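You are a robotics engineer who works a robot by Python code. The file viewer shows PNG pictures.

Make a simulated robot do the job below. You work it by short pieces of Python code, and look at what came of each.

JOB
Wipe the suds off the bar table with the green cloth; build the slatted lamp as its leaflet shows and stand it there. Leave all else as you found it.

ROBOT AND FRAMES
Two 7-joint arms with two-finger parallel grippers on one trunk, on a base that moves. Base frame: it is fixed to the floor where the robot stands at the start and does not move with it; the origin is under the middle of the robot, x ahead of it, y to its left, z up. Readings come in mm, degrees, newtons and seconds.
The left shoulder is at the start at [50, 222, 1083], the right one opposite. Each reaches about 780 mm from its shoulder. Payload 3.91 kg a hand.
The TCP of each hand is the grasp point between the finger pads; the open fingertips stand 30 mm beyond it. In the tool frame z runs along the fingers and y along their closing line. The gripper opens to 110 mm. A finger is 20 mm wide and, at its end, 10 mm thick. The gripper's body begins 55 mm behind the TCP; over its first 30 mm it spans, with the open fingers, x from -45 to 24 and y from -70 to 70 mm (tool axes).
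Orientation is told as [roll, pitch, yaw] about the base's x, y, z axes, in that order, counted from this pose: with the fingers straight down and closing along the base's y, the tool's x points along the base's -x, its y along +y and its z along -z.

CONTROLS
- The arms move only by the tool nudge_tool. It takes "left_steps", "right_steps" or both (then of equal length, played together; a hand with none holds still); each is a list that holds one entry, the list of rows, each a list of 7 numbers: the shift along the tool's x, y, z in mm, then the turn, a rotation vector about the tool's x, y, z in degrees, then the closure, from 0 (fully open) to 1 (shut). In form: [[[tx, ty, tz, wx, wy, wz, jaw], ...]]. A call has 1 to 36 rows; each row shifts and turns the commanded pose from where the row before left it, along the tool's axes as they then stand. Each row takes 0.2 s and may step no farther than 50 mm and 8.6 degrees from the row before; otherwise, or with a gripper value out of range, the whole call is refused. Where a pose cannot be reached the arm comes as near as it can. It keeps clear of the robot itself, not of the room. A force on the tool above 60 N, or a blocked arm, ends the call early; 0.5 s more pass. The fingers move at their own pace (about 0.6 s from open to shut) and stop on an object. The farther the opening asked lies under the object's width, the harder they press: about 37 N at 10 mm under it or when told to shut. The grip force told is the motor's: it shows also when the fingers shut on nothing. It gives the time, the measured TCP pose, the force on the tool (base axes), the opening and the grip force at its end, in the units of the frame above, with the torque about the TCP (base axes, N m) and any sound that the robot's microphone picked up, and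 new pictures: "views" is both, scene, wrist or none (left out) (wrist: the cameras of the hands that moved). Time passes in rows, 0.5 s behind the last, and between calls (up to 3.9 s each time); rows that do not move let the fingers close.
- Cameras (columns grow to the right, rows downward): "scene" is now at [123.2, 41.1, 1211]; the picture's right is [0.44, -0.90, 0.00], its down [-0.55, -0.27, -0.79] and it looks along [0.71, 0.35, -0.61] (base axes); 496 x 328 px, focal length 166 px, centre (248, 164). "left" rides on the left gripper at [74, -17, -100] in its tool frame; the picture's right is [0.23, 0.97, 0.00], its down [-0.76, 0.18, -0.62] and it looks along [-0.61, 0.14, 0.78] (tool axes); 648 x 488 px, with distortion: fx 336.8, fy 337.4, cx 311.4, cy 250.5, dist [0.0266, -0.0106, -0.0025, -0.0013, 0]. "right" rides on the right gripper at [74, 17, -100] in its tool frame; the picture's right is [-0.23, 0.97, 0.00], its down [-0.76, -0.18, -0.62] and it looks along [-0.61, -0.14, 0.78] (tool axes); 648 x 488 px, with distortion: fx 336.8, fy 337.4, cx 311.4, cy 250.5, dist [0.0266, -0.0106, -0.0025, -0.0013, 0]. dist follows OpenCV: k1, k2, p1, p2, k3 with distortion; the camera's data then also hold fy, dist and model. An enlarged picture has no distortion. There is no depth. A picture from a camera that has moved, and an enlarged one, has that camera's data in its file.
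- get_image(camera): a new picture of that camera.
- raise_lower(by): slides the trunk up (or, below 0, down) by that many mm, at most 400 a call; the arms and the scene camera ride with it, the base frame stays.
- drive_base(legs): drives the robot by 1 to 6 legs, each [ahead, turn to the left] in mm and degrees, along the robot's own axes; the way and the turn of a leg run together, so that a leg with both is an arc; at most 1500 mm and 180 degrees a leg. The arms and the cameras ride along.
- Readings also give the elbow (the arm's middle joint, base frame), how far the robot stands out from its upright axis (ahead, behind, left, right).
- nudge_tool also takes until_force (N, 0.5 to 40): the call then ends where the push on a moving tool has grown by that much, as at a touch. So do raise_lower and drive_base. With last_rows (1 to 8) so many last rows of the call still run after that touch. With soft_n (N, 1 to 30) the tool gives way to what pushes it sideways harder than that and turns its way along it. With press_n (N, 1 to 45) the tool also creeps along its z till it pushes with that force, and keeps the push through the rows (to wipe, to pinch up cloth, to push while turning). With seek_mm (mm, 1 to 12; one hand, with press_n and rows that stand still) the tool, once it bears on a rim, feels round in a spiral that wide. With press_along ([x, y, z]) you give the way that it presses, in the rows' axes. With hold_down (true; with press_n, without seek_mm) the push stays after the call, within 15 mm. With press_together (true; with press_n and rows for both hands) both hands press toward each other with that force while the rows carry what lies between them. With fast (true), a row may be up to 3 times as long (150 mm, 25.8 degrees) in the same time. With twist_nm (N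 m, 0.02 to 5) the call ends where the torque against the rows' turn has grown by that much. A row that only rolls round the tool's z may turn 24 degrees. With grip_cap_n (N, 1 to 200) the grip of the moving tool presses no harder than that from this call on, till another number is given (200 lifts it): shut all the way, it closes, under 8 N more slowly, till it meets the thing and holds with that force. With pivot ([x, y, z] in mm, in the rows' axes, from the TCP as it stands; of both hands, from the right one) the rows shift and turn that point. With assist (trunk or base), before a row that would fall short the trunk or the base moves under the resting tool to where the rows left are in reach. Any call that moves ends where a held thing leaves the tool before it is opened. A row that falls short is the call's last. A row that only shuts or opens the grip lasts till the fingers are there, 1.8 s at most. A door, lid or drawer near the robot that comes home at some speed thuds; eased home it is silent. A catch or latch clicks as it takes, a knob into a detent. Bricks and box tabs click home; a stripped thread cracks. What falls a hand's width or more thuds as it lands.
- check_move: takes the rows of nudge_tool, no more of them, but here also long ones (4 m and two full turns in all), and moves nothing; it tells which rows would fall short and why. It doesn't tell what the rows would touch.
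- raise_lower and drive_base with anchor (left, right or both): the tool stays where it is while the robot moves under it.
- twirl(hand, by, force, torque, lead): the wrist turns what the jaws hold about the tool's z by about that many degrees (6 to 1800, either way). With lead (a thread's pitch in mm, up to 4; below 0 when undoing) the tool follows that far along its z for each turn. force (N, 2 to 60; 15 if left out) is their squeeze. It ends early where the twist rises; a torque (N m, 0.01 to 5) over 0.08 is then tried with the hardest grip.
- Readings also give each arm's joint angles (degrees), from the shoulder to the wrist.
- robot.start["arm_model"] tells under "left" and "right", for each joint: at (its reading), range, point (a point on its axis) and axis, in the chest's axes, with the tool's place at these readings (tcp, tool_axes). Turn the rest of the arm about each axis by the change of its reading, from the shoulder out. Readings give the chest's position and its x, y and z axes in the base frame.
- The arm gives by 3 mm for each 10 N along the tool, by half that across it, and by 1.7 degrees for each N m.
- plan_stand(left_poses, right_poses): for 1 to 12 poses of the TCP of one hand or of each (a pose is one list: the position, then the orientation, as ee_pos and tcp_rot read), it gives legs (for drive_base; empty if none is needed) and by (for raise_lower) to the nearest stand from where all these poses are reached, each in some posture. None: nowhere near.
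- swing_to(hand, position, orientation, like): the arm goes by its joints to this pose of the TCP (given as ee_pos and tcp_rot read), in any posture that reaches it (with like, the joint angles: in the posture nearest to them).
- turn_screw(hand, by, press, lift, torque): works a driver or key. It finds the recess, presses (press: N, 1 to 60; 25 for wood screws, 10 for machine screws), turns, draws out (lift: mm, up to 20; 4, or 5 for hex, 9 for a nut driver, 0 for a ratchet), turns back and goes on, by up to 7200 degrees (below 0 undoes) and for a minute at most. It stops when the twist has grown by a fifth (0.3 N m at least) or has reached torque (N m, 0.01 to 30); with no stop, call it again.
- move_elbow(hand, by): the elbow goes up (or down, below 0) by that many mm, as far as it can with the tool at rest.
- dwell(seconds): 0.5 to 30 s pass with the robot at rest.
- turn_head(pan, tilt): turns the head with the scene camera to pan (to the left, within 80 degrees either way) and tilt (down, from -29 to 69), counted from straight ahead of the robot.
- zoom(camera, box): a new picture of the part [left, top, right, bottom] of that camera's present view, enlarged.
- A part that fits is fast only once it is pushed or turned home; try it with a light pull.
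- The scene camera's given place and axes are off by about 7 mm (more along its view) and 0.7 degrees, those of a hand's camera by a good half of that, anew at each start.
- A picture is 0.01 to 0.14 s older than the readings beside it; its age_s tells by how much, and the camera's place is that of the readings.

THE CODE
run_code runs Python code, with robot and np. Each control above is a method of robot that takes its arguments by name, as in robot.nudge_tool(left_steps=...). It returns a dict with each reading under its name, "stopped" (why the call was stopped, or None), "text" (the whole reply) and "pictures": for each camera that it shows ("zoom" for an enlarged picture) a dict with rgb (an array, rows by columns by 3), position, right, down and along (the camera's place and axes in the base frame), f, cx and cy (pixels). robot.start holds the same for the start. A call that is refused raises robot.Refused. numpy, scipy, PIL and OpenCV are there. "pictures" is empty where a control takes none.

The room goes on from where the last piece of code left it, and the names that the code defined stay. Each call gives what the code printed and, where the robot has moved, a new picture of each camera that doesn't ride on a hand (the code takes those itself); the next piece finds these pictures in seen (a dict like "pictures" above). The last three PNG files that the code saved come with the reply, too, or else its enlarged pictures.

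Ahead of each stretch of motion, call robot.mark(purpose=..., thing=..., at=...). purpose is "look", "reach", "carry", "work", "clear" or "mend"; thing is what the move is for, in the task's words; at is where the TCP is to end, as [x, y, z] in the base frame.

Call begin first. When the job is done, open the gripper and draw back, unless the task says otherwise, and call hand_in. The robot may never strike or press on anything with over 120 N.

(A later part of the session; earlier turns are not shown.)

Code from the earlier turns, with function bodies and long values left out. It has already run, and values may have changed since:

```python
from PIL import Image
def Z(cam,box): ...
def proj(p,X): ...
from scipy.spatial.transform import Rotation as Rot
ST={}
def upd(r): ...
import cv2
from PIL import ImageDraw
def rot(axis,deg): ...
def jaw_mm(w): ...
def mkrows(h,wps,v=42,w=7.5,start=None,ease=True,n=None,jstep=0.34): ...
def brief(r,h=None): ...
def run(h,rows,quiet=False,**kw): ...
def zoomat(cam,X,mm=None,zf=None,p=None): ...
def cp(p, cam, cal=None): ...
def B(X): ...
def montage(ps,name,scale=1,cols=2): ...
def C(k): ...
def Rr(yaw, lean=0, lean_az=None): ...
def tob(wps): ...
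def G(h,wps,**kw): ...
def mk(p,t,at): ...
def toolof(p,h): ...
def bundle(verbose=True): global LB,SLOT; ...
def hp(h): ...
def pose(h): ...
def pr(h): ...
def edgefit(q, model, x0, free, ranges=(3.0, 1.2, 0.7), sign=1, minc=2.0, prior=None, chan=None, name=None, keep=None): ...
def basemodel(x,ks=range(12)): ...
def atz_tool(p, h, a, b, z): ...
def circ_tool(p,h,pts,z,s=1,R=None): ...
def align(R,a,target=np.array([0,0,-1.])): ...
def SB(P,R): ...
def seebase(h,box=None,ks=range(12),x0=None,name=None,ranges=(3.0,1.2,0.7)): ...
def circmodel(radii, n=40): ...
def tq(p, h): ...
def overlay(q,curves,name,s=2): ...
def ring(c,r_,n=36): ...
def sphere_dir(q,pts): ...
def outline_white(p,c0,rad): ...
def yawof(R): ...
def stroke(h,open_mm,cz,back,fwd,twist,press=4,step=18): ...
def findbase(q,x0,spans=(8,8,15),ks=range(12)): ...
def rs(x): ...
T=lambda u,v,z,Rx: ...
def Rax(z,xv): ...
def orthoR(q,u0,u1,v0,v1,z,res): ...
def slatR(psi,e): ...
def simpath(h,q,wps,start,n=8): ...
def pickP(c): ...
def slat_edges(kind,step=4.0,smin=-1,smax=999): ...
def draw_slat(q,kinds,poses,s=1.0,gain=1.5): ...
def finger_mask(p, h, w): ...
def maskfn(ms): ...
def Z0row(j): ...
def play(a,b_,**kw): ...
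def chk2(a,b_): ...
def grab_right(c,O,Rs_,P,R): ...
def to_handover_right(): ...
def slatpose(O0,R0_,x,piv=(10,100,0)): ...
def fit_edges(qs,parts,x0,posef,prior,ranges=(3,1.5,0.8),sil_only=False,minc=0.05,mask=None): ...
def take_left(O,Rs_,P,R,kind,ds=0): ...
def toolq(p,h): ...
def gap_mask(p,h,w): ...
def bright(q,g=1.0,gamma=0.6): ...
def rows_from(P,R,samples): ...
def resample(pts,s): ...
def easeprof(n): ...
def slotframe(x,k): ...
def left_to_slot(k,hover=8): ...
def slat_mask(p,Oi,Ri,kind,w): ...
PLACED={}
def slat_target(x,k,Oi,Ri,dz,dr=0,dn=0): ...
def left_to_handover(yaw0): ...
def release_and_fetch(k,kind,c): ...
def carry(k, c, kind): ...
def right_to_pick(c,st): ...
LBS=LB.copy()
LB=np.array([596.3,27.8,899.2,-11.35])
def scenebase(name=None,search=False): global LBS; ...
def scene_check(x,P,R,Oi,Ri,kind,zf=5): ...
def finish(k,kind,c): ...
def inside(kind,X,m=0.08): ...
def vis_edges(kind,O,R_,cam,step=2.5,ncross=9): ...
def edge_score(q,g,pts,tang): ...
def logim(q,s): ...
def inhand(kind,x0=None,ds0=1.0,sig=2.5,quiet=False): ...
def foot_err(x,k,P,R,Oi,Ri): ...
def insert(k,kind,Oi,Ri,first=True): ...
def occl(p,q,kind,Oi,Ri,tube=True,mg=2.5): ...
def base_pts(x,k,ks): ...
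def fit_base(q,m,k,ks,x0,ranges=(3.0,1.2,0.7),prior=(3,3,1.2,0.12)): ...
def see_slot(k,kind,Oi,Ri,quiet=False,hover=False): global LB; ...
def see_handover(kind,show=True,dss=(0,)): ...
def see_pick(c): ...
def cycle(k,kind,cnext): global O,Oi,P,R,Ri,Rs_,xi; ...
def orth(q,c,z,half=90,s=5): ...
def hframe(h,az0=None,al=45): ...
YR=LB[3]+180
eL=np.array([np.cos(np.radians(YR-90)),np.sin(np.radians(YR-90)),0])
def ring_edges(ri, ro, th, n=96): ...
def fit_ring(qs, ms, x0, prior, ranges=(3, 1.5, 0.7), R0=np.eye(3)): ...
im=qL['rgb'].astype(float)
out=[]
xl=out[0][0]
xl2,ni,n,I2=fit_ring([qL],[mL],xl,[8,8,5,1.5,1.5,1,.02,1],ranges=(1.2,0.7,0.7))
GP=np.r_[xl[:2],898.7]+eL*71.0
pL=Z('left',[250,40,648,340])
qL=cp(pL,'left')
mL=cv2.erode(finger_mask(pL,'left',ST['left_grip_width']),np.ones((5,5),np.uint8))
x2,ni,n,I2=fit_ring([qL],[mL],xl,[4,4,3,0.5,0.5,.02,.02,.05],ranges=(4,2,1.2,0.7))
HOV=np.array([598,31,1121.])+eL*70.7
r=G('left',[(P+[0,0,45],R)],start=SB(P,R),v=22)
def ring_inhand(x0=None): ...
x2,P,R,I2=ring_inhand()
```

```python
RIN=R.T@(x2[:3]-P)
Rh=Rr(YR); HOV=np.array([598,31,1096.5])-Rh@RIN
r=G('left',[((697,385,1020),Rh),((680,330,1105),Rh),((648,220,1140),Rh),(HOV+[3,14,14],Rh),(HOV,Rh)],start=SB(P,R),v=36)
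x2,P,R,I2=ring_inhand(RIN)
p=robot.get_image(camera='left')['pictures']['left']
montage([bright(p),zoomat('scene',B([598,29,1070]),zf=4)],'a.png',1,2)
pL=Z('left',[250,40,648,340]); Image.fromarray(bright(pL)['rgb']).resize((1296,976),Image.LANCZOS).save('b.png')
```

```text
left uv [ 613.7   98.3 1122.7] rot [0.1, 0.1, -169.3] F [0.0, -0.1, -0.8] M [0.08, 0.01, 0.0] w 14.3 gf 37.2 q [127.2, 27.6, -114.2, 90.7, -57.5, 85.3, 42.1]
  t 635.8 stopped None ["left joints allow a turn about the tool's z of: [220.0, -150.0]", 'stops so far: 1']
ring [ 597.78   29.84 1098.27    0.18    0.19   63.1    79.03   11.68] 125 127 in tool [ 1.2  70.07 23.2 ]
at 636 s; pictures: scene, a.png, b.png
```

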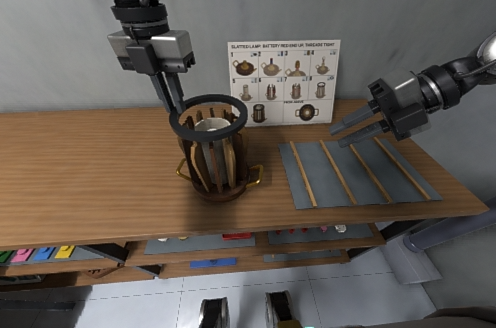

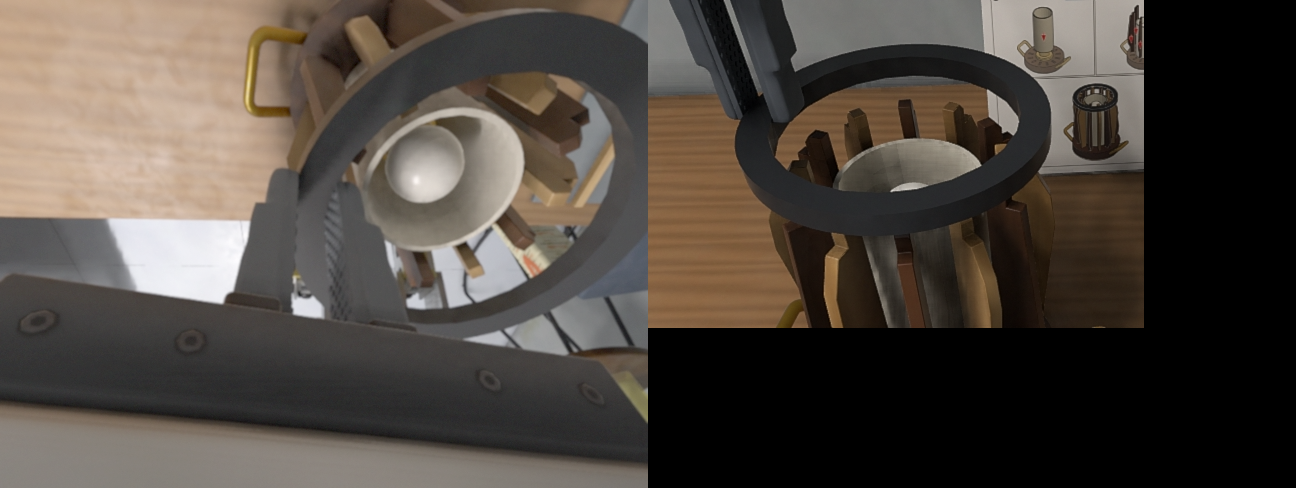

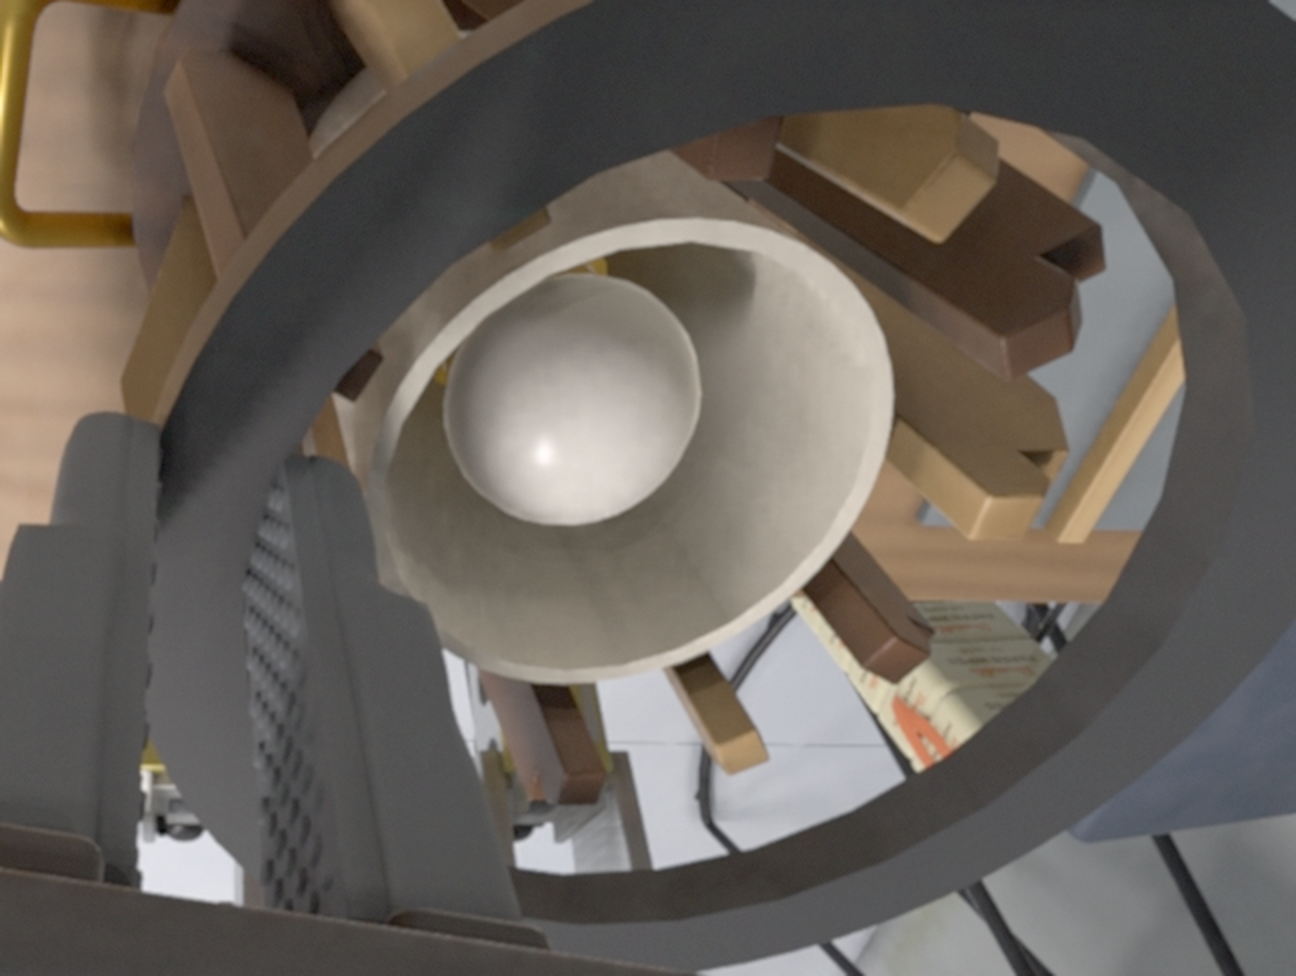

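```python
def slat_poses(x,ks=range(12)):
    out=[]
    for j in ks:
        Cj,Rj=slotframe(x,j); out.append((Cj+Rj@[-10.15,-24.5,0],Rj))
    return out
def ring_mask(q,xr,m,grow=1.0):
    h,w=m.shape; R_=Rot.from_rotvec(np.radians([xr[3],xr[4],0])).as_matrix(); m=m.copy()
    for a in np.arange(0,360,7.5):
        pts=np.array([xr[:3]+R_@[r_*np.cos(np.radians(b)),r_*np.sin(np.radians(b)),z] for b in (a,a+7.5) for r_ in (xr[5]-grow,xr[6]+grow) for z in (0,-xr[7])])
        cv2.fillConvexPoly(m,cv2.convexHull(np.clip(proj(q,pts),-5000,5000).astype(np.int32)),0)
    return m
def fit_top(q,m,x0,prior=(3,3,2,0.3),rs_=((2.5,1.5,0.8))):
    m=m.copy(); cv2.fillConvexPoly(m,cv2.convexHull(proj(q,ring(np.array(x0[:3])+[0,0,157],42.5)).astype(np.int32)),0)
    parts=[slat_edges(PLACED[j],1.5,smin=186) for j in range(12)]; out=[]
    for du in (-2,0,2):
        for dv in (-2,0,2): out.append(fit_edges([q],parts,np.array(x0)+[du,dv,0,0],slat_poses,prior,ranges=rs_,mask=maskfn([m])))
    out.sort(key=lambda a:-a[1]); x,ni,n=out[0]
    I=Image.fromarray(bright(q)['rgb']); d=ImageDraw.Draw(I)
    for E,(O_,R_) in zip(parts,slat_poses(x)):
        for a,b in proj(q,O_+E[:,0]@R_.T): d.point((a-.5,b-.5),fill=(0,255,0))
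    return x,ni,n,I
def see_top(xr,x0):
    pL=Z('left',[310,60,630,301]); qL=cp(pL,'left'); m=ring_mask(qL,xr,cv2.erode(gap_mask(pL,'left',ST['left_grip_width']),np.ones((5,5),np.uint8)))
    x,ni,n,I=fit_top(qL,m,x0); print('tongues',x.round(2),ni,n,'| ring - lamp',(xr[:2]-x[:2]).round(2),'ring bottom over tops',round(xr[2]-xr[7]-(x[2]+174.2),2))
    xt,ni,n,I2=fit_ring([qL],[m],np.r_[x[:2],x[2]+157,0,0,38.2,41.1,0.01],[3,3,2,.2,.2,1,.05,.001]); print('tube',xt.round(2),ni,n)
    return x,[I]+I2
xT,Is=see_top(x2,[598,30.5,899.5,LB[3]])
qS=cp(zoomat('scene',B([598,29,1075]),zf=4.5),'scene')
xsr,ni,n,I3=fit_ring([qS],[None],np.r_[x2[:3]+[0,0,0],0,0,63.1,79.03,11.7],[4,4,4,1,1,.02,.02,.05],ranges=(5,3,1.5,0.7)); print('scene ring',xsr.round(2),ni,n)
xst,ni,n,I4=fit_top(qS,ring_mask(qS,xsr,np.ones(qS['rgb'].shape[:2],np.uint8)),LBS); print('scene tongues',xst.round(2),ni,n,(xsr[:2]-xst[:2]).round(2),round(xsr[2]-11.7-xst[2]-174.2,2))
montage(Is+I3+[I4],'a.png',1,2)
```

```text
tongues [597.35  30.62 898.86 -11.71] 105 232 | ring - lamp [ 0.43 -0.78] ring bottom over tops 13.54
tube [ 598.19   30.99 1060.52    0.29    0.22   37.84   41.11    0.01] 201 210
scene ring [ 595.02   28.2  1098.53   -0.32   -0.28   63.11   79.02   11.69] 218 230
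scene tongues [597.74  29.33 899.13 -11.33] 108 231 [-2.73 -1.13] 13.5
at 636 s; pictures: a.png
```

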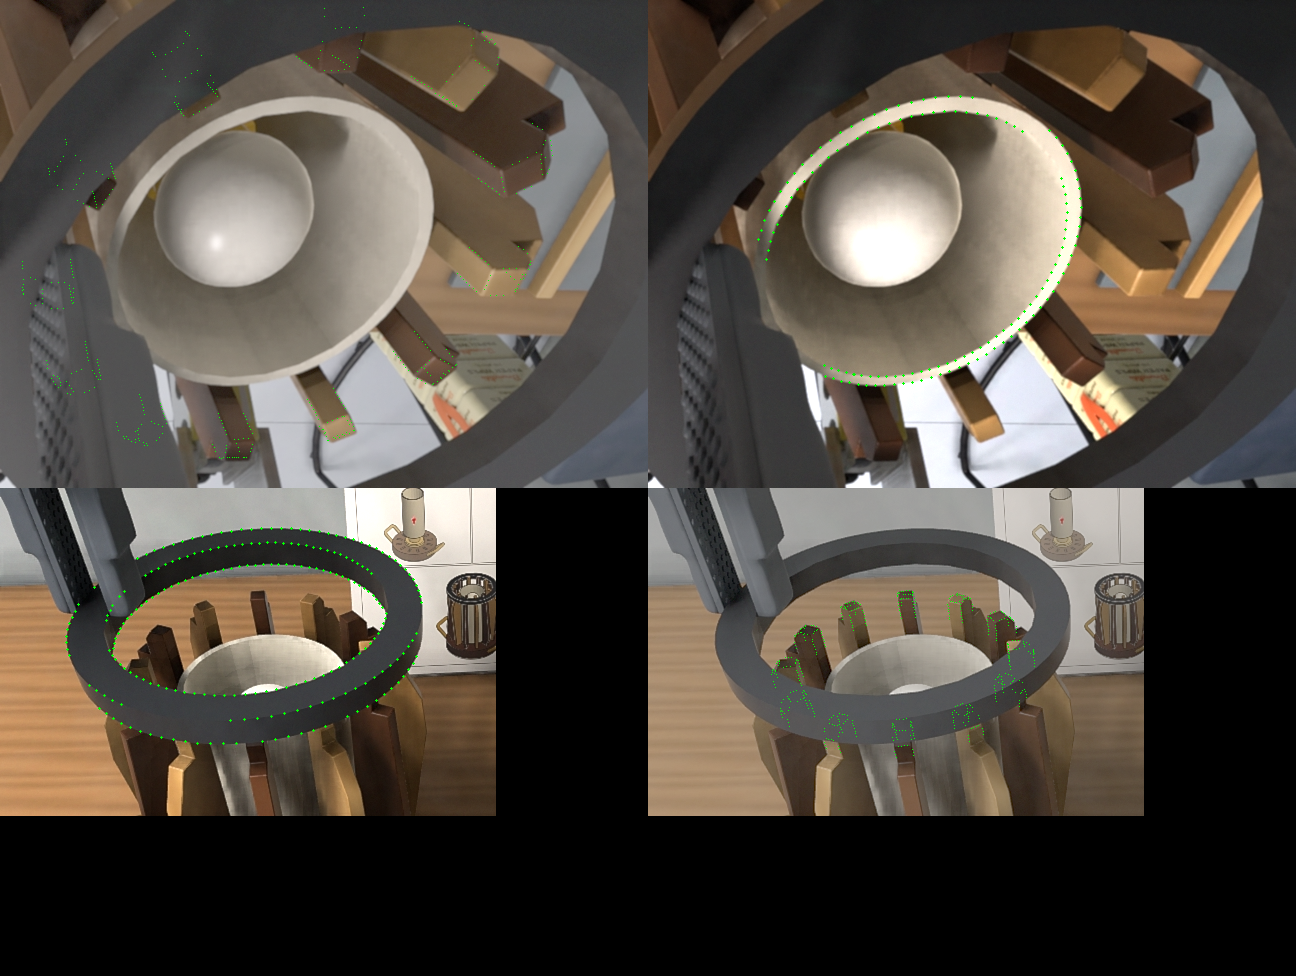

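```python
P,R=hp('left'); dC=np.array([0.0,1.0,0]); cen=x2[:3]+dC
fin=P+dC+R@[0,12,30]; az=np.degrees(np.arctan2(*(fin-cen)[[1,0]])); print('finger azimuth',az,'gap',LB[3]+90,xT[3]+90,'yaw',yawof(R))
da=(LB[3]+xT[3])/2+90-az; Q=rot([0,0,1],da)
P1=cen+Q@(P+dC-cen); R1=Q@R
print(da,P1-P)
mk('work','set the ring home on the slats',P1-[0,0,27])
r=G('left',[(P1-[0,0,9],R1)],start=SB(P,R),n=2,ease=False)
x2,P,R,I2=ring_inhand(RIN); xT,Is=see_top(x2,xT)
fin=P+R@[0,12,30]; print('finger azimuth',np.degrees(np.arctan2(*(fin-x2[:3])[[1,0]])))
montage([Is[0],zoomat('scene',B([598,29,1070]),zf=4.5)],'a.png',1,2)
```

```text
finger azimuth 79.77114033562475 gap 78.67093188193964 78.28606397196381 yaw 168.59009463623156
-1.2926424086730322 [1.55 0.7  0.  ]
left uv [ 614.8  100.6 1112.3] rot [0.2, 0.2, -170.3] F [-0.6, 0.0, -0.9] M [0.08, 0.01, -0.03] w 14.3 gf 37.1 q [126.2, 28.0, -114.5, 91.3, -58.6, 84.3, 41.2]
  t 636.7 stopped None ["left joints allow a turn about the tool's z of: [220.0, -150.0]", 'stops so far: 1']
ring [ 597.5    32.34 1089.52    0.04    0.1    63.1    79.03   11.68] 111 125 in tool [ 1.14 70.14 23.38]
tongues [597.18  30.88 900.05 -11.8 ] 132 255 | ring - lamp [0.32 1.46] ring bottom over tops 3.59
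tube [ 598.11   31.33 1061.54    0.3     0.14   37.82   41.11    0.01] 207 213
finger azimuth 78.60401368724968
at 637 s; pictures: scene, a.png
```

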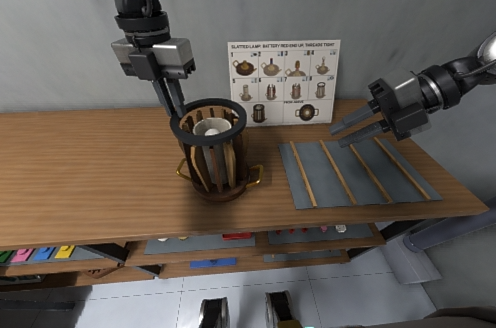

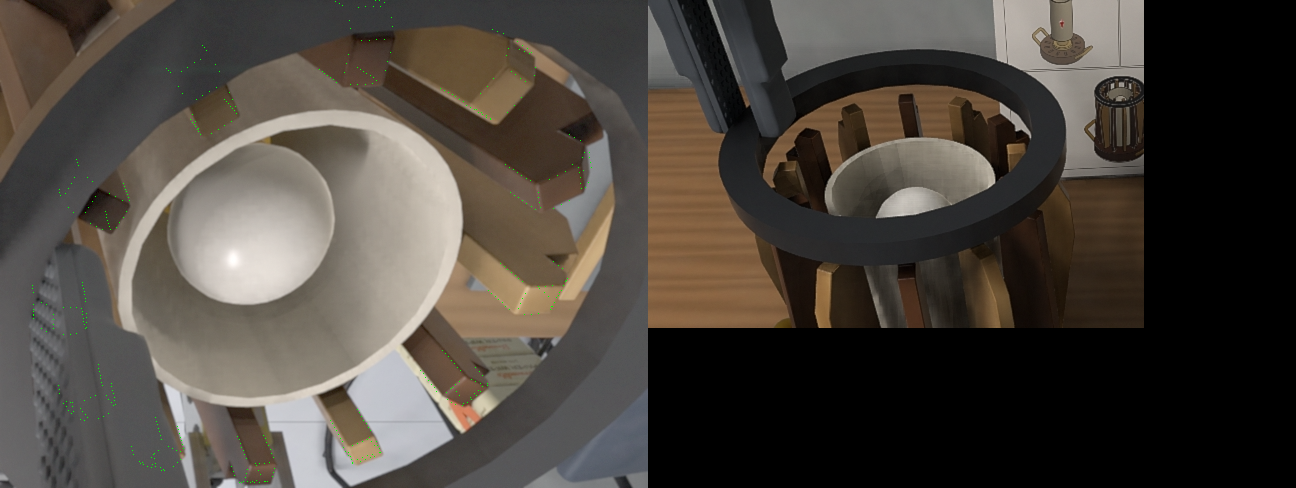

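```python
P,R=hp('left'); Pn=P+[0,-1.1,-2.5]; Pe=Pn-[0,0,19]
rows=mkrows('left',tob([(Pn,R)]),start=SB(P,R),n=1)+mkrows('left',tob([(Pe,R)]),start=SB(Pn,R),v=2.5,ease=False)
r=upd(robot.nudge_tool(left_steps=[rows],until_force=5)); brief(r,'left')
x2,P,R,I2=ring_inhand(RIN); xT,Is=see_top(x2,xT)
montage([Is[0],zoomat('scene',B([598,29,1070]),zf=4.5)],'a.png',1,2)
```

```text
left uv [ 613.6   98.6 1097.4] rot [0.2, 0.2, -170.3] F [-0.1, -0.9, 0.1] M [0.07, 0.03, 0.01] w 14.3 gf 36.9 q [124.8, 28.2, -115.1, 92.7, -59.9, 82.4, 42.2]
  t 639.0 stopped stopped in row 9 (left hand): the force on the tool changed by as much as was asked; the commanded pose now lies on the row's line, as far along as the tool got ["left joints allow a turn about the tool's z of: [220.0, -140.0]", 'stops so far: 1', "stopped in row 9 (left hand): the force on the tool changed by as much as was asked; the commanded pose now lies on the row's line, as far along as the tool got"]
ring [ 597.33   30.24 1074.33    0.2     0.26   63.1    79.03   11.7 ] 99 119 in tool [ 1.16 70.04 23.22]
tongues [597.52  30.08 900.66 -11.8 ] 90 152 | ring - lamp [-0.2   0.15] ring bottom over tops -12.23
tube [ 598.44   30.38 1061.65    0.29    0.19   37.86   41.11    0.01] 210 212
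at 639 s; pictures: scene, a.png
```

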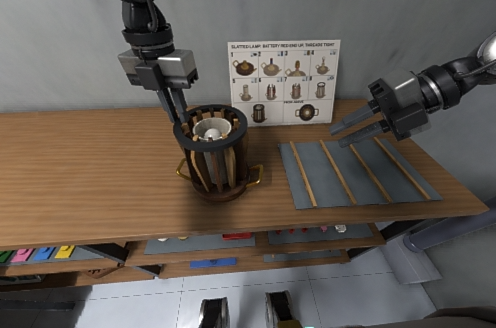

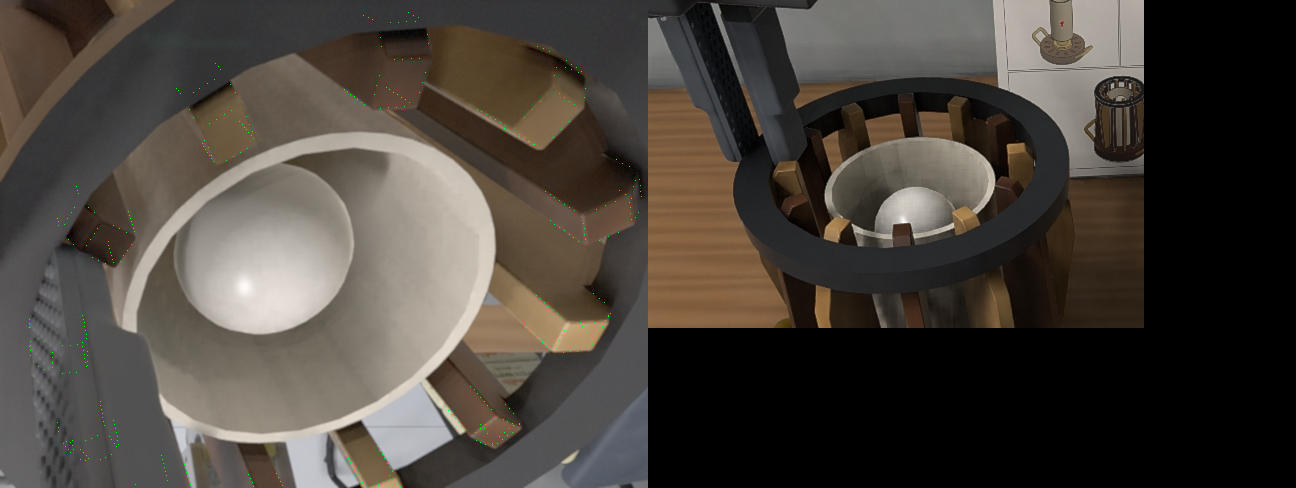

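```python
mk('work','press the ring home',P-[0,0,2])
r=upd(robot.nudge_tool(left_steps=[[Z0row(1)]*6],press_n=15)); brief(r,'left'); print(r['text'][-700:])
x2,P,R,I2=ring_inhand(RIN); xT,Is=see_top(x2,xT)
I=zoomat('scene',B([598,29,1060]),zf=5); Image.fromarray(bright(I)['rgb']).resize((992,656),Image.LANCZOS).save('a.png')
pr2=robot.get_image(camera='right')['pictures']['right']; Image.fromarray(bright(pr2)['rgb']).save('b.png')
```

```text
left uv [ 614.7   97.9 1095.7] rot [0.3, 0.6, -170.3] F [0.1, 0.9, 15.6] M [-0.03, 0.02, 0.02] w 14.3 gf 37.1 q [124.6, 28.3, -114.9, 92.8, -60.2, 82.0, 42.3]
  t 640.5 stopped None ["left joints allow a turn about the tool's z of: [220.0, -140.0]", 'stops so far: 1']
]
right_ee_pos: [593.6, -27.4, 1078.2]
right_tcp_rot: [-45.0, 0.1, -169.4]
right_contact_force: [-0.7, 0.8, -0.7]
right_mean force: [-0.12, -0.11, 0.04]
right_moment: [-0.02, 0.02, -0.01]
right_grip_width: 30.7
right_grip_force: 0.1
right_joint angles: [96.7, 83.7, -87.4, 120.4, -54.0, 63.8, 44.5]
right_elbow: [460.9, -395.1, 1172.0]
left joints allow a turn about the tool's z of: [220.0, -140.0]
trunk travel left (down, up): [-408.0, 74.0]
robot x, y, heading: [162.3, 34.0, 23.2]
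stands out: [554.0, 293.0, 418.0, 578.0]
chest position: [160.9, 35.2, 1165.9]
chest axes: [[0.9183, 0.3958, 0.0011], [-0.3958, 0.9183, 0.0001], [-0.0009, -0.0006, 1.0]]
head pan, tilt: [-5.1, 47.9]
stops so far: 1
ring [ 597.83   30.69 1073.3     0.03    0.25   63.1    79.03   11.69] 98 122 in tool [ 1.19 70.09 23.22]
tongues [597.45  30.68 898.94 -11.98] 92 160 | ring - lamp [0.38 0.01] ring bottom over tops -11.52
tube [ 598.66   31.62 1060.68    0.31    0.11   37.84   41.11    0.01] 200 209
at 641 s; pictures: scene, a.png, b.png
```

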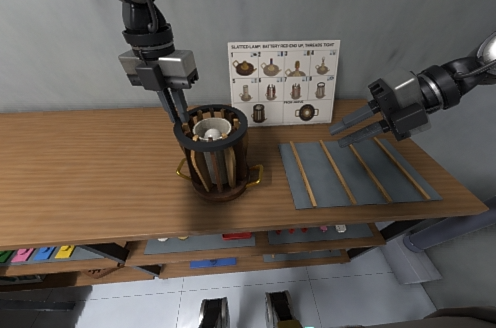

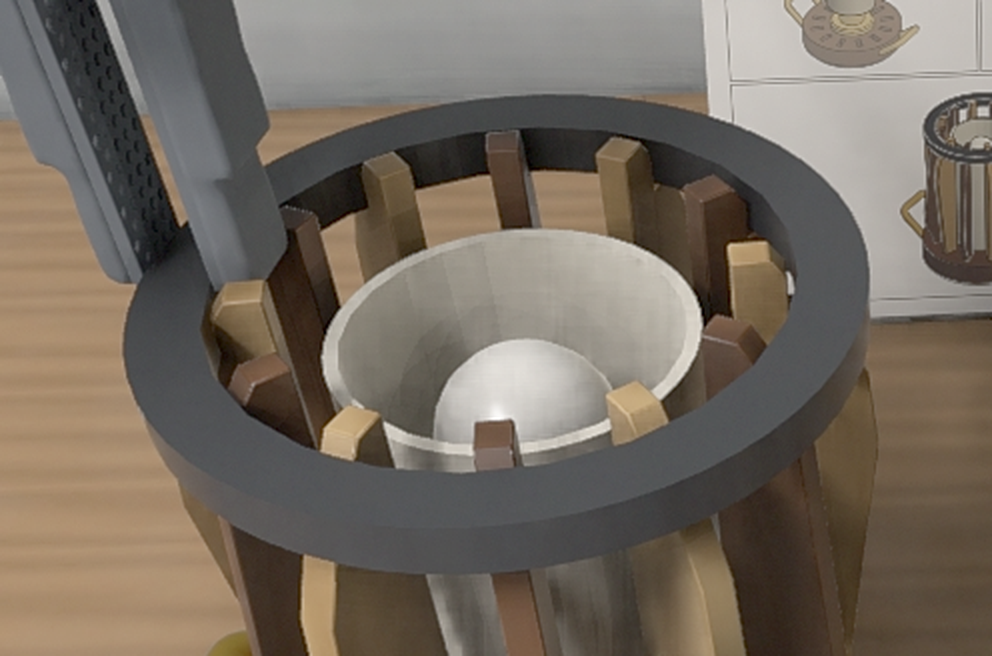

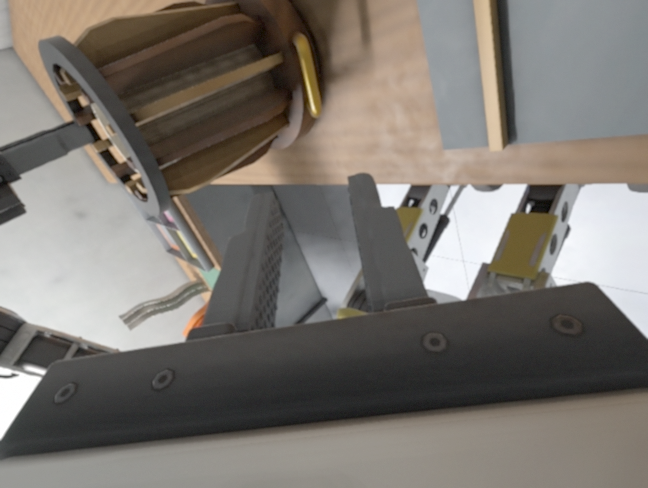

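```python
a=Z('right',[30,20,230,171]); b=Z('right',[80,90,220,195]); c=Z('left',[250,130,400,243]); d=zoomat('scene',B([560,60,1050]),zf=6)
def br(p,g=2.0): return Image.fromarray((255*np.clip(p['rgb']/255*g,0,1)**0.8).astype(np.uint8))
montage([br(a),br(b),br(c,1.4),br(d,1.6)],'a.png',1.2,2)
```

```text
at 641 s; pictures: a.png
```

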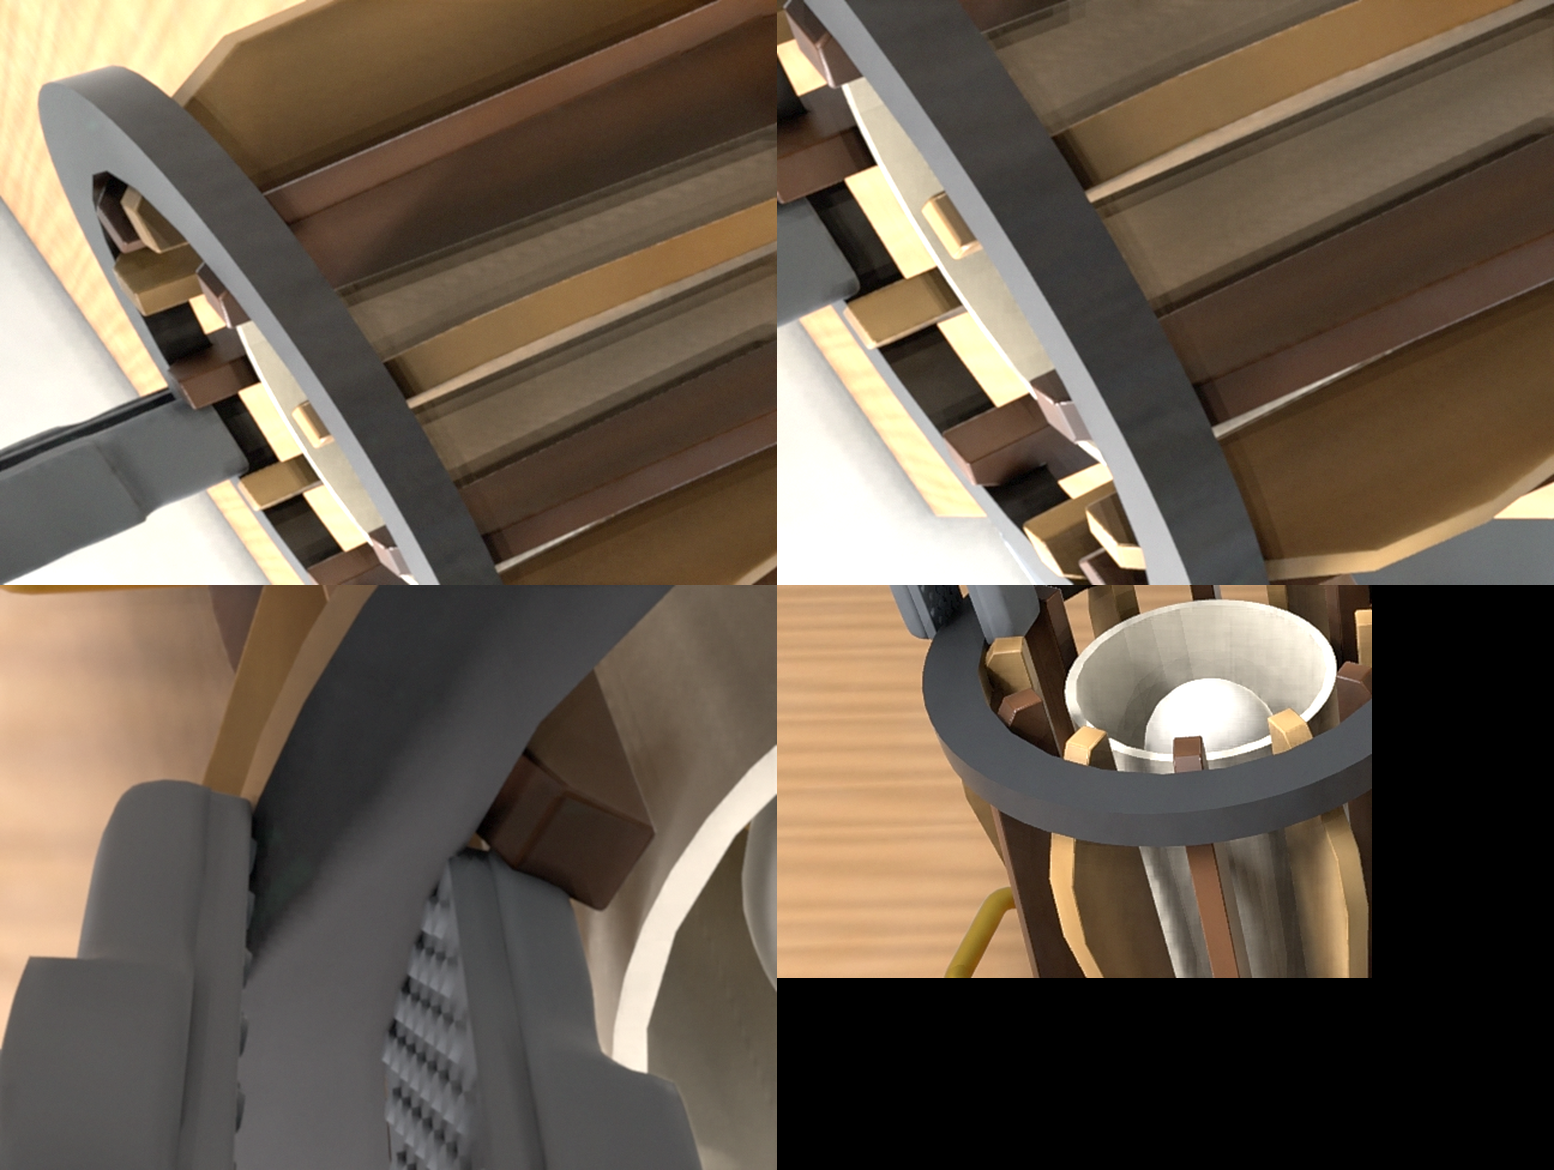

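```python
P,R=hp('left'); JRg=jaw_mm(19.5)
mk('clear','ring',P+[0,0,30])
r=run('left',[[0,0,-4.2,0,0,0,1],[0,-0.7,0,0,0,0,JRg],Z0row(JRg),[0,0,-6,0,0,0,JRg],[0,0,-12,0,0,0,JRg],[0,0,-12,0,0,0,JRg]])
x2,P,R,I2=ring_inhand(RIN+[0,0.7,31]); 
qS=cp(zoomat('scene',B([598,29,1060]),zf=4.5),'scene')
xsr,ni,n,I3=fit_ring([qS],[None],np.r_[597,29,1073,0,0,63.1,79.03,11.7],[4,4,4,1,1,.02,.02,.05],ranges=(4,2,1.2,0.7)); print('scene ring',xsr.round(2),ni,n)
xT,Is=see_top(x2,xT)
montage(I2+I3+[Is[0],br(Z('right',[30,20,230,171]))],'a.png',1,2)
```

```text
left uv [ 614.2  100.6 1123. ] rot [0.4, 0.0, -170.4] F [0.8, -0.8, 0.2] M [-0.02, 0.0, 0.01] w 19.1 gf 0.1 q [126.5, 28.0, -113.2, 90.4, -58.0, 86.1, 41.1]
  t 642.1 stopped None ["left joints allow a turn about the tool's z of: [220.0, -150.0]", 'stops so far: 1']
ring [ 598.3    30.43 1073.94    0.3     0.12   63.1    79.03   11.66] 131 148 in tool [ 2.15 70.6  50.18]
scene ring [ 595.51   28.55 1072.64   -0.06   -0.27   63.09   79.04   11.7 ] 202 231
tongues [597.72  30.13 898.84 -12.01] 117 189 | ring - lamp [0.59 0.3 ] ring bottom over tops -10.76
tube [ 598.79   30.88 1061.92    0.23    0.12   37.82   41.12    0.01] 205 206
at 642 s; pictures: scene, a.png
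```

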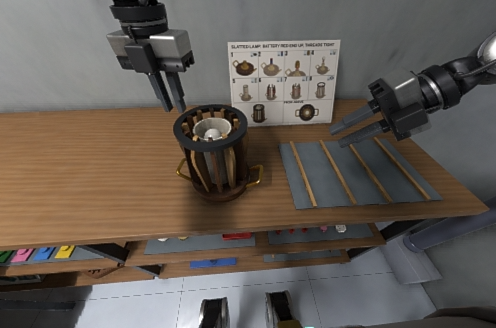

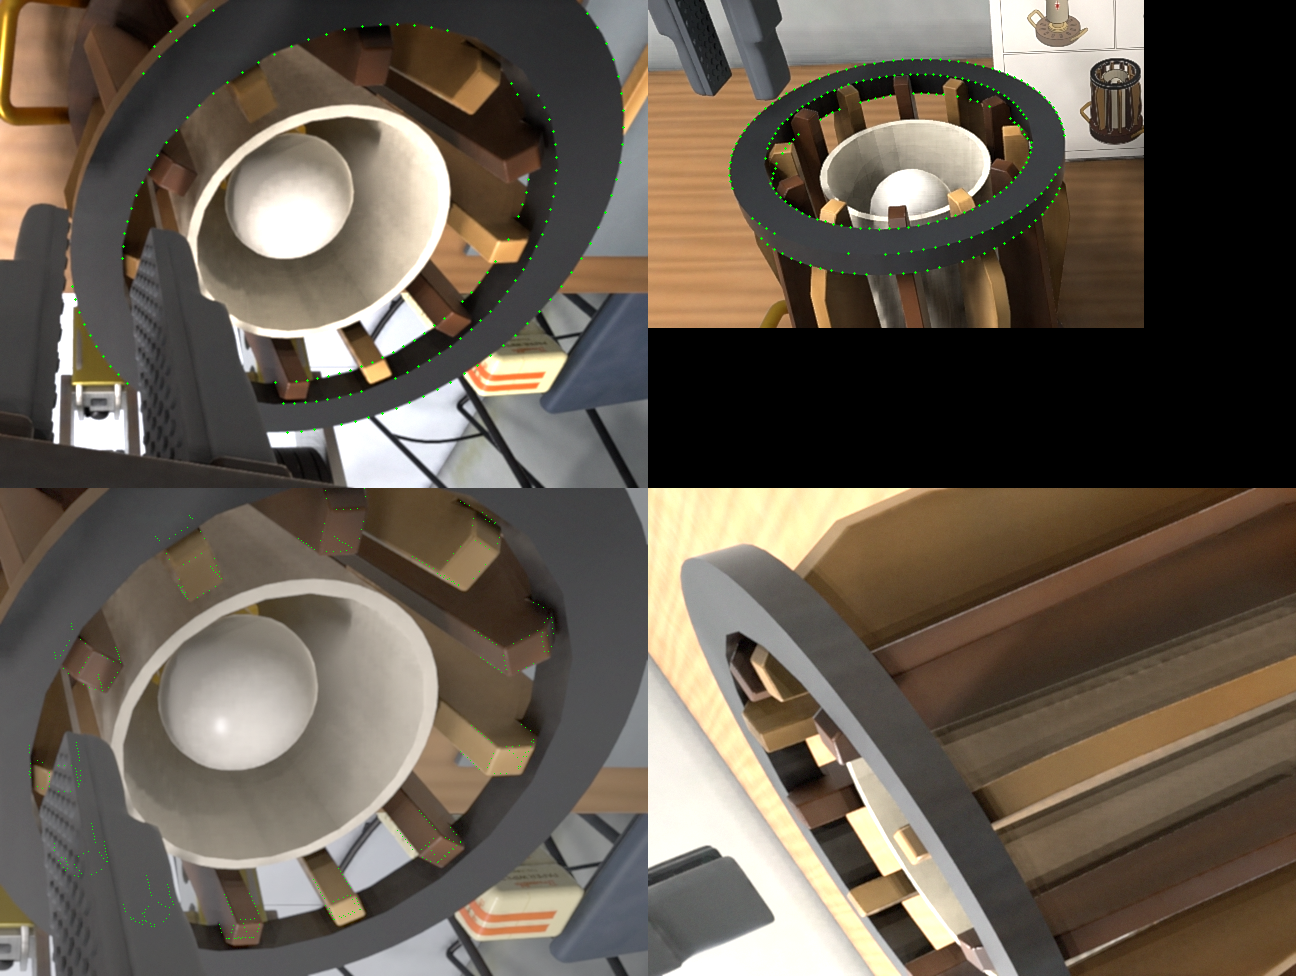

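```python
pR=Z('right',[20,15,290,218]); qR=cp(pR,'right'); print(qR['position'])
qRb=dict(qR); qRb['rgb']=np.array(br(qR,1.6))
out=[]
for du in (-6,0,6):
  for dv in (-6,0,6):
    for dz in (-4,0,4):
      out.append(fit_ring([qRb],[None],np.r_[597+du,29+dv,1073+dz,0,0,63.1,79.03,11.7],[6,6,6,1,1,.02,.02,.05],ranges=(4,2,1.2,0.7)))
out.sort(key=lambda a:-a[1]); xr,ni,n,I3=out[0]; print('ring',xr.round(2),ni,n)
m=ring_mask(qR,xr,np.ones(qR['rgb'].shape[:2],np.uint8),0.3)
parts=[slat_edges(PLACED[j],1.0,smin=193) for j in range(12)]; res=[]
for dz in (-2,-1,0,1,2):
    x0=np.r_[xr[:2],xr[2]-172.4+dz,-11.7]
    x,ni,n=fit_edges([qRb],parts,x0,slat_poses,[0.3,0.3,3,0.3],ranges=(1.5,0.8,0.6),mask=maskfn([m])); print(x.round(2),ni,n,'tongue top - ring top',round(x[2]+174.2-xr[2],2)); res.append((ni,x))
x=max(res,key=lambda a:a[0])[1]
I=Image.fromarray(qRb['rgb']).resize((1296,976),Image.LANCZOS); d=ImageDraw.Draw(I)
for j,(O_,R_) in enumerate(slat_poses(x)):
    E=slat_edges(PLACED[j],1.5,smin=140 if j in (7,8,9,10,11) else 193)
    for a,b in proj(qR,O_+E[:,0]@R_.T)*2: d.point((a-.5,b-.5),fill=(0,255,0))
I.save('a.png')
```

```text
[ 596.97 -344.44 1138.06]
ring [ 599.55   24.91 1070.86    0.12    0.22   63.08   79.04   11.71] 205 238
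[599.67  24.88 896.57 -11.46] 23 56 tongue top - ring top -0.09
[599.68  24.99 898.35 -11.28] 45 91 tongue top - ring top 1.69
[599.72  25.   898.39 -11.34] 49 92 tongue top - ring top 1.73
[599.74  24.95 898.43 -11.35] 50 93 tongue top - ring top 1.77
[599.81  25.07 900.13 -11.67] 28 79 tongue top - ring top 3.47
at 642 s; pictures: a.png
```

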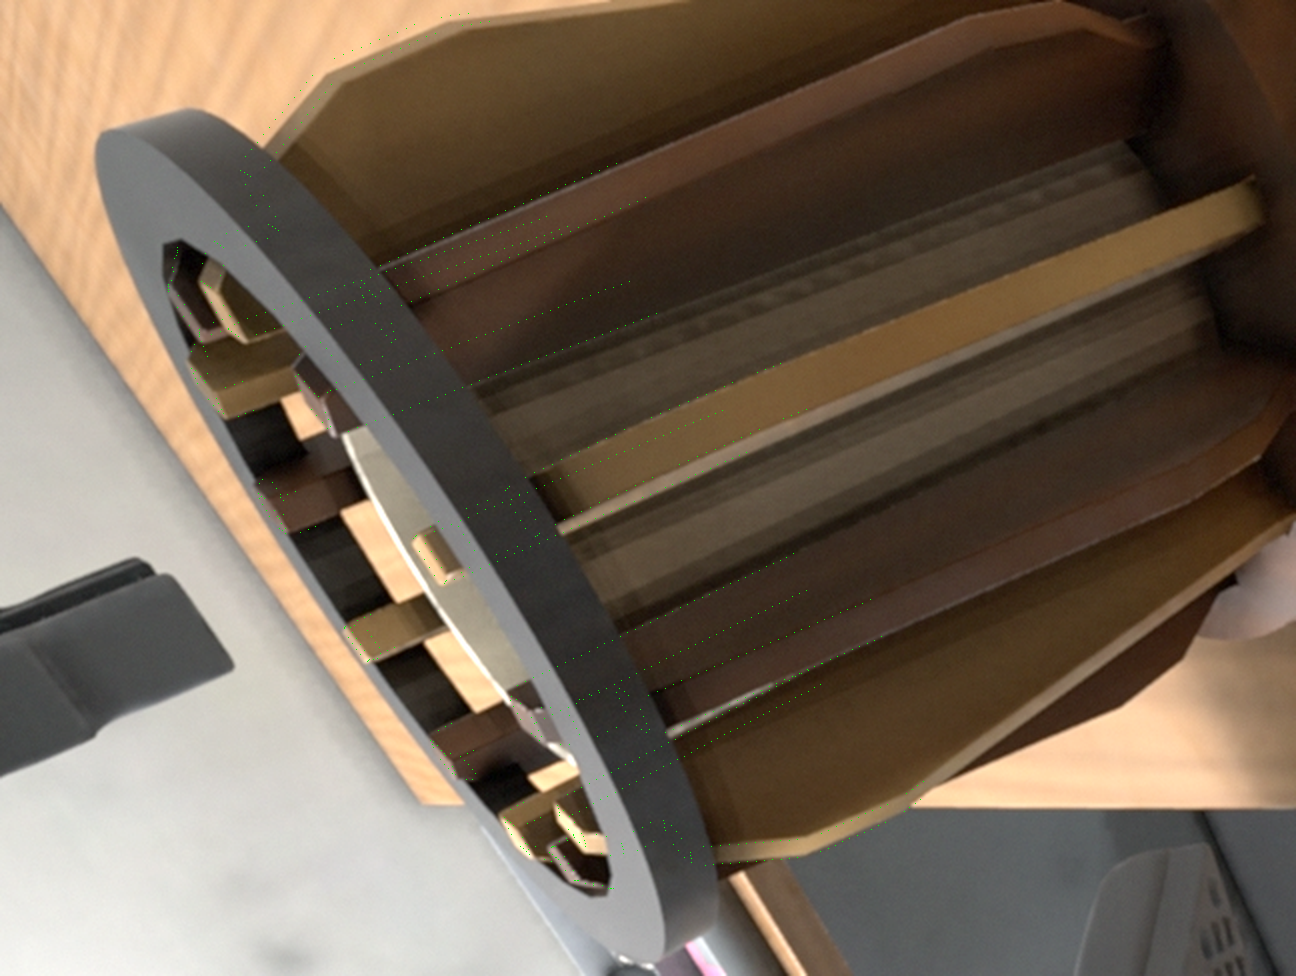

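```python
a=Z('scene',[225,35,345,130]); 
b=Z('scene',[240,85,335,130]); 
Image.fromarray(br(a,1.3)).resize((1200,int(1200*a['rgb'].shape[0]/a['rgb'].shape[1])),Image.LANCZOS).save('a.png') if False else br(a,1.3).resize((1200,int(1200*a['rgb'].shape[0]/a['rgb'].shape[1])),Image.LANCZOS).save('a.png')
br(b,1.3).resize((1400,int(1400*b['rgb'].shape[0]/b['rgb'].shape[1])),Image.LANCZOS).save('b.png')
c=zoomat('scene',B([598,29,965]),zf=3); br(c,1.5).resize((992,656),Image.LANCZOS).save('c.png')
```

```text
at 642 s; pictures: a.png, b.png, c.png
```

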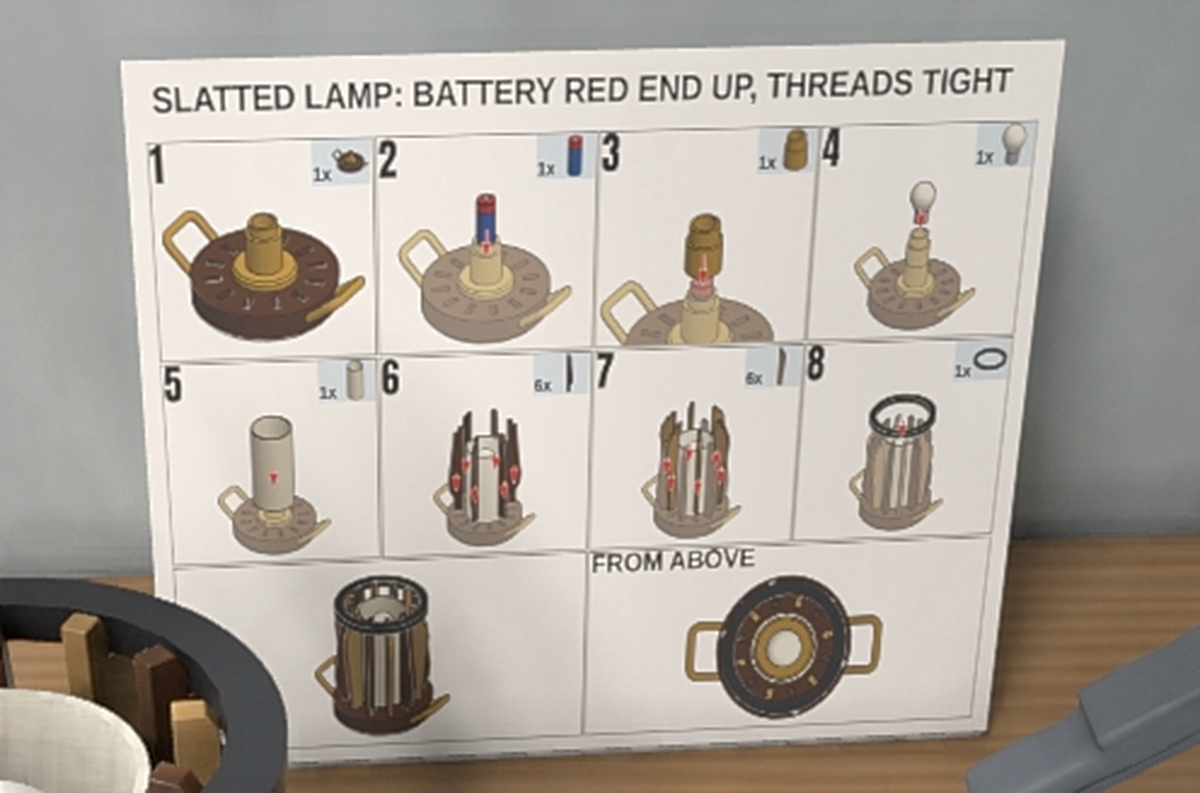

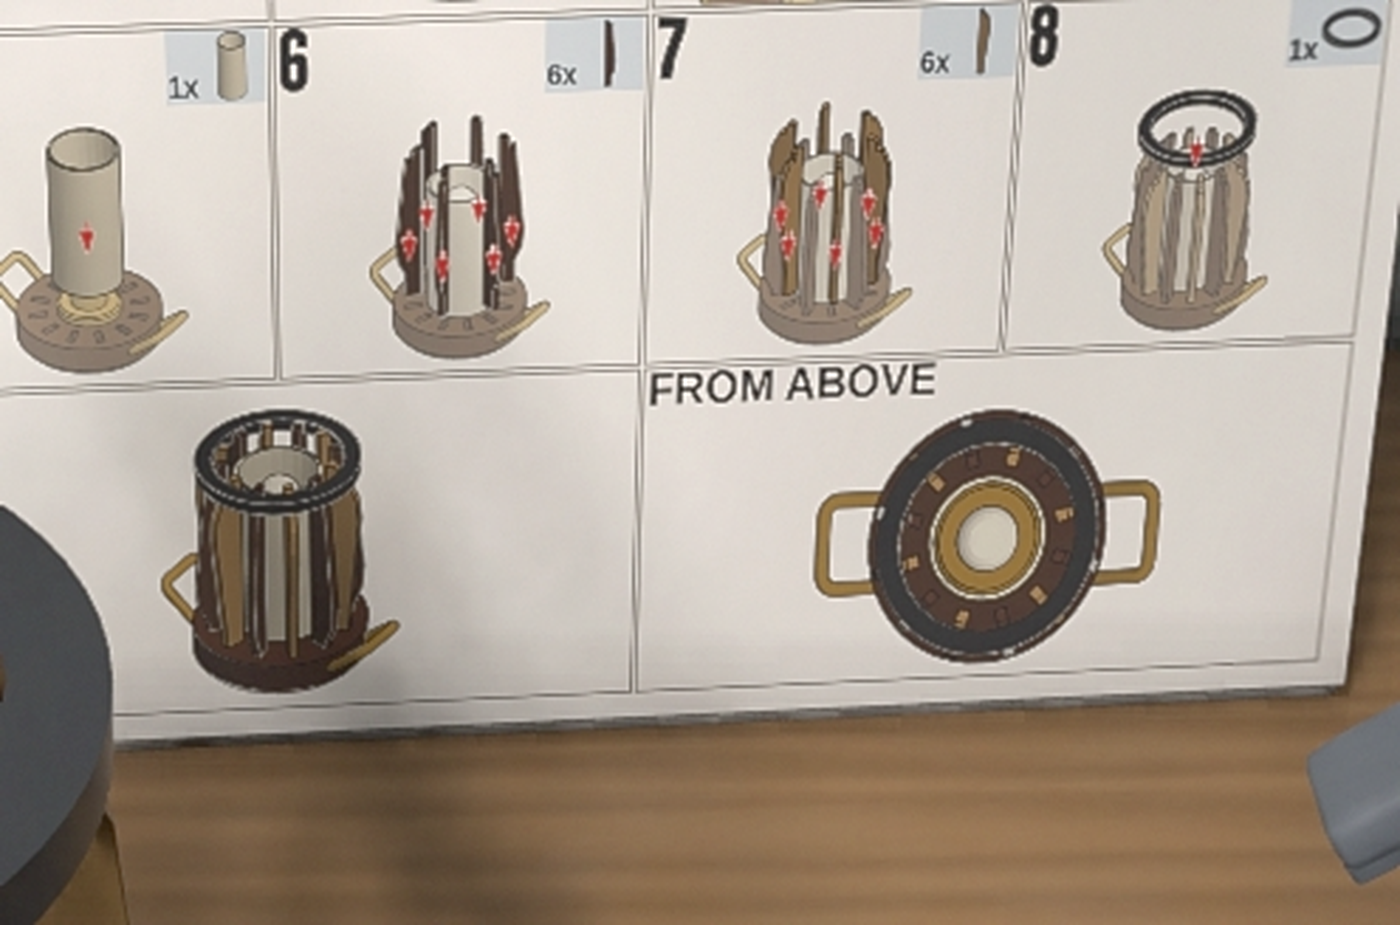

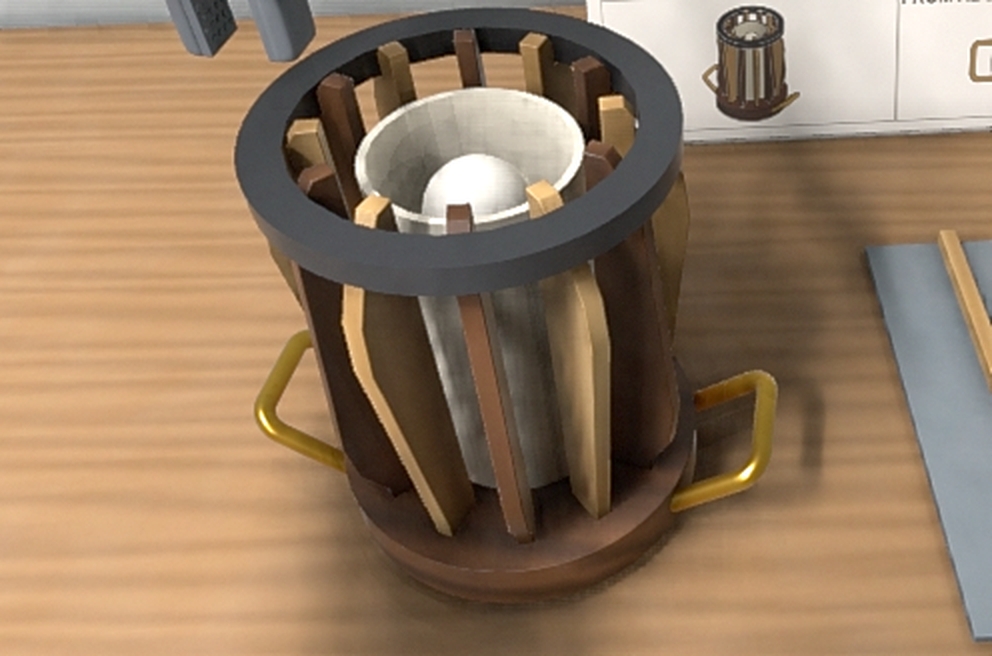

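```python
from scipy.ndimage import distance_transform_edt, maximum_filter, binary_fill_holes, label
def goldmask(q):
    hsv=cv2.cvtColor(q['rgb'],cv2.COLOR_RGB2HSV).astype(float); im=q['rgb'].astype(float)
    m=(im[...,2]<0.40*im[...,1]+2)&(hsv[...,0]>13)&(hsv[...,0]<32)&(im[...,0]>28)
    return m
def hline(x,sg):
    # x: u,v,az, r1,z1,w, r0,z0
    a=np.radians(x[2]+(0 if sg>0 else 180)); e=np.array([np.cos(a),np.sin(a),0]); t=np.array([-e[1],e[0],0]); c=np.array([x[0],x[1],0]); z=np.array([0,0,1.])
    return np.array([c+e*x[6]+t*x[5]+z*x[7],c+e*x[3]+t*x[5]+z*x[4],c+e*x[3]-t*x[5]+z*x[4],c+e*x[6]-t*x[5]+z*x[7]])
qs=[cp(zoomat('scene',B([620,135,905]),zf=6),'scene'),cp(zoomat('scene',B([575,-80,905]),zf=6),'scene'),cp(Z('left',[215,10,335,100]),'left'),cp(Z('right',[235,15,385,128]),'right')]
Is=[]
for q in qs:
    I=np.array(br(q,1.4)); m=goldmask(q); e=m&~cv2.erode(m.astype(np.uint8),np.ones((3,3),np.uint8)).astype(bool); I[e]=(255,0,255)
    I=Image.fromarray(I); d=ImageDraw.Draw(I)
    for sg in (1,-1): d.line([tuple(a) for a in proj(q,hline([598,29,78.6,118,913,31,80,882],sg))],fill=(0,255,0))
    Is.append(I)
montage(Is,'a.png',1,2)
```

```text
at 642 s; pictures: a.png
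```

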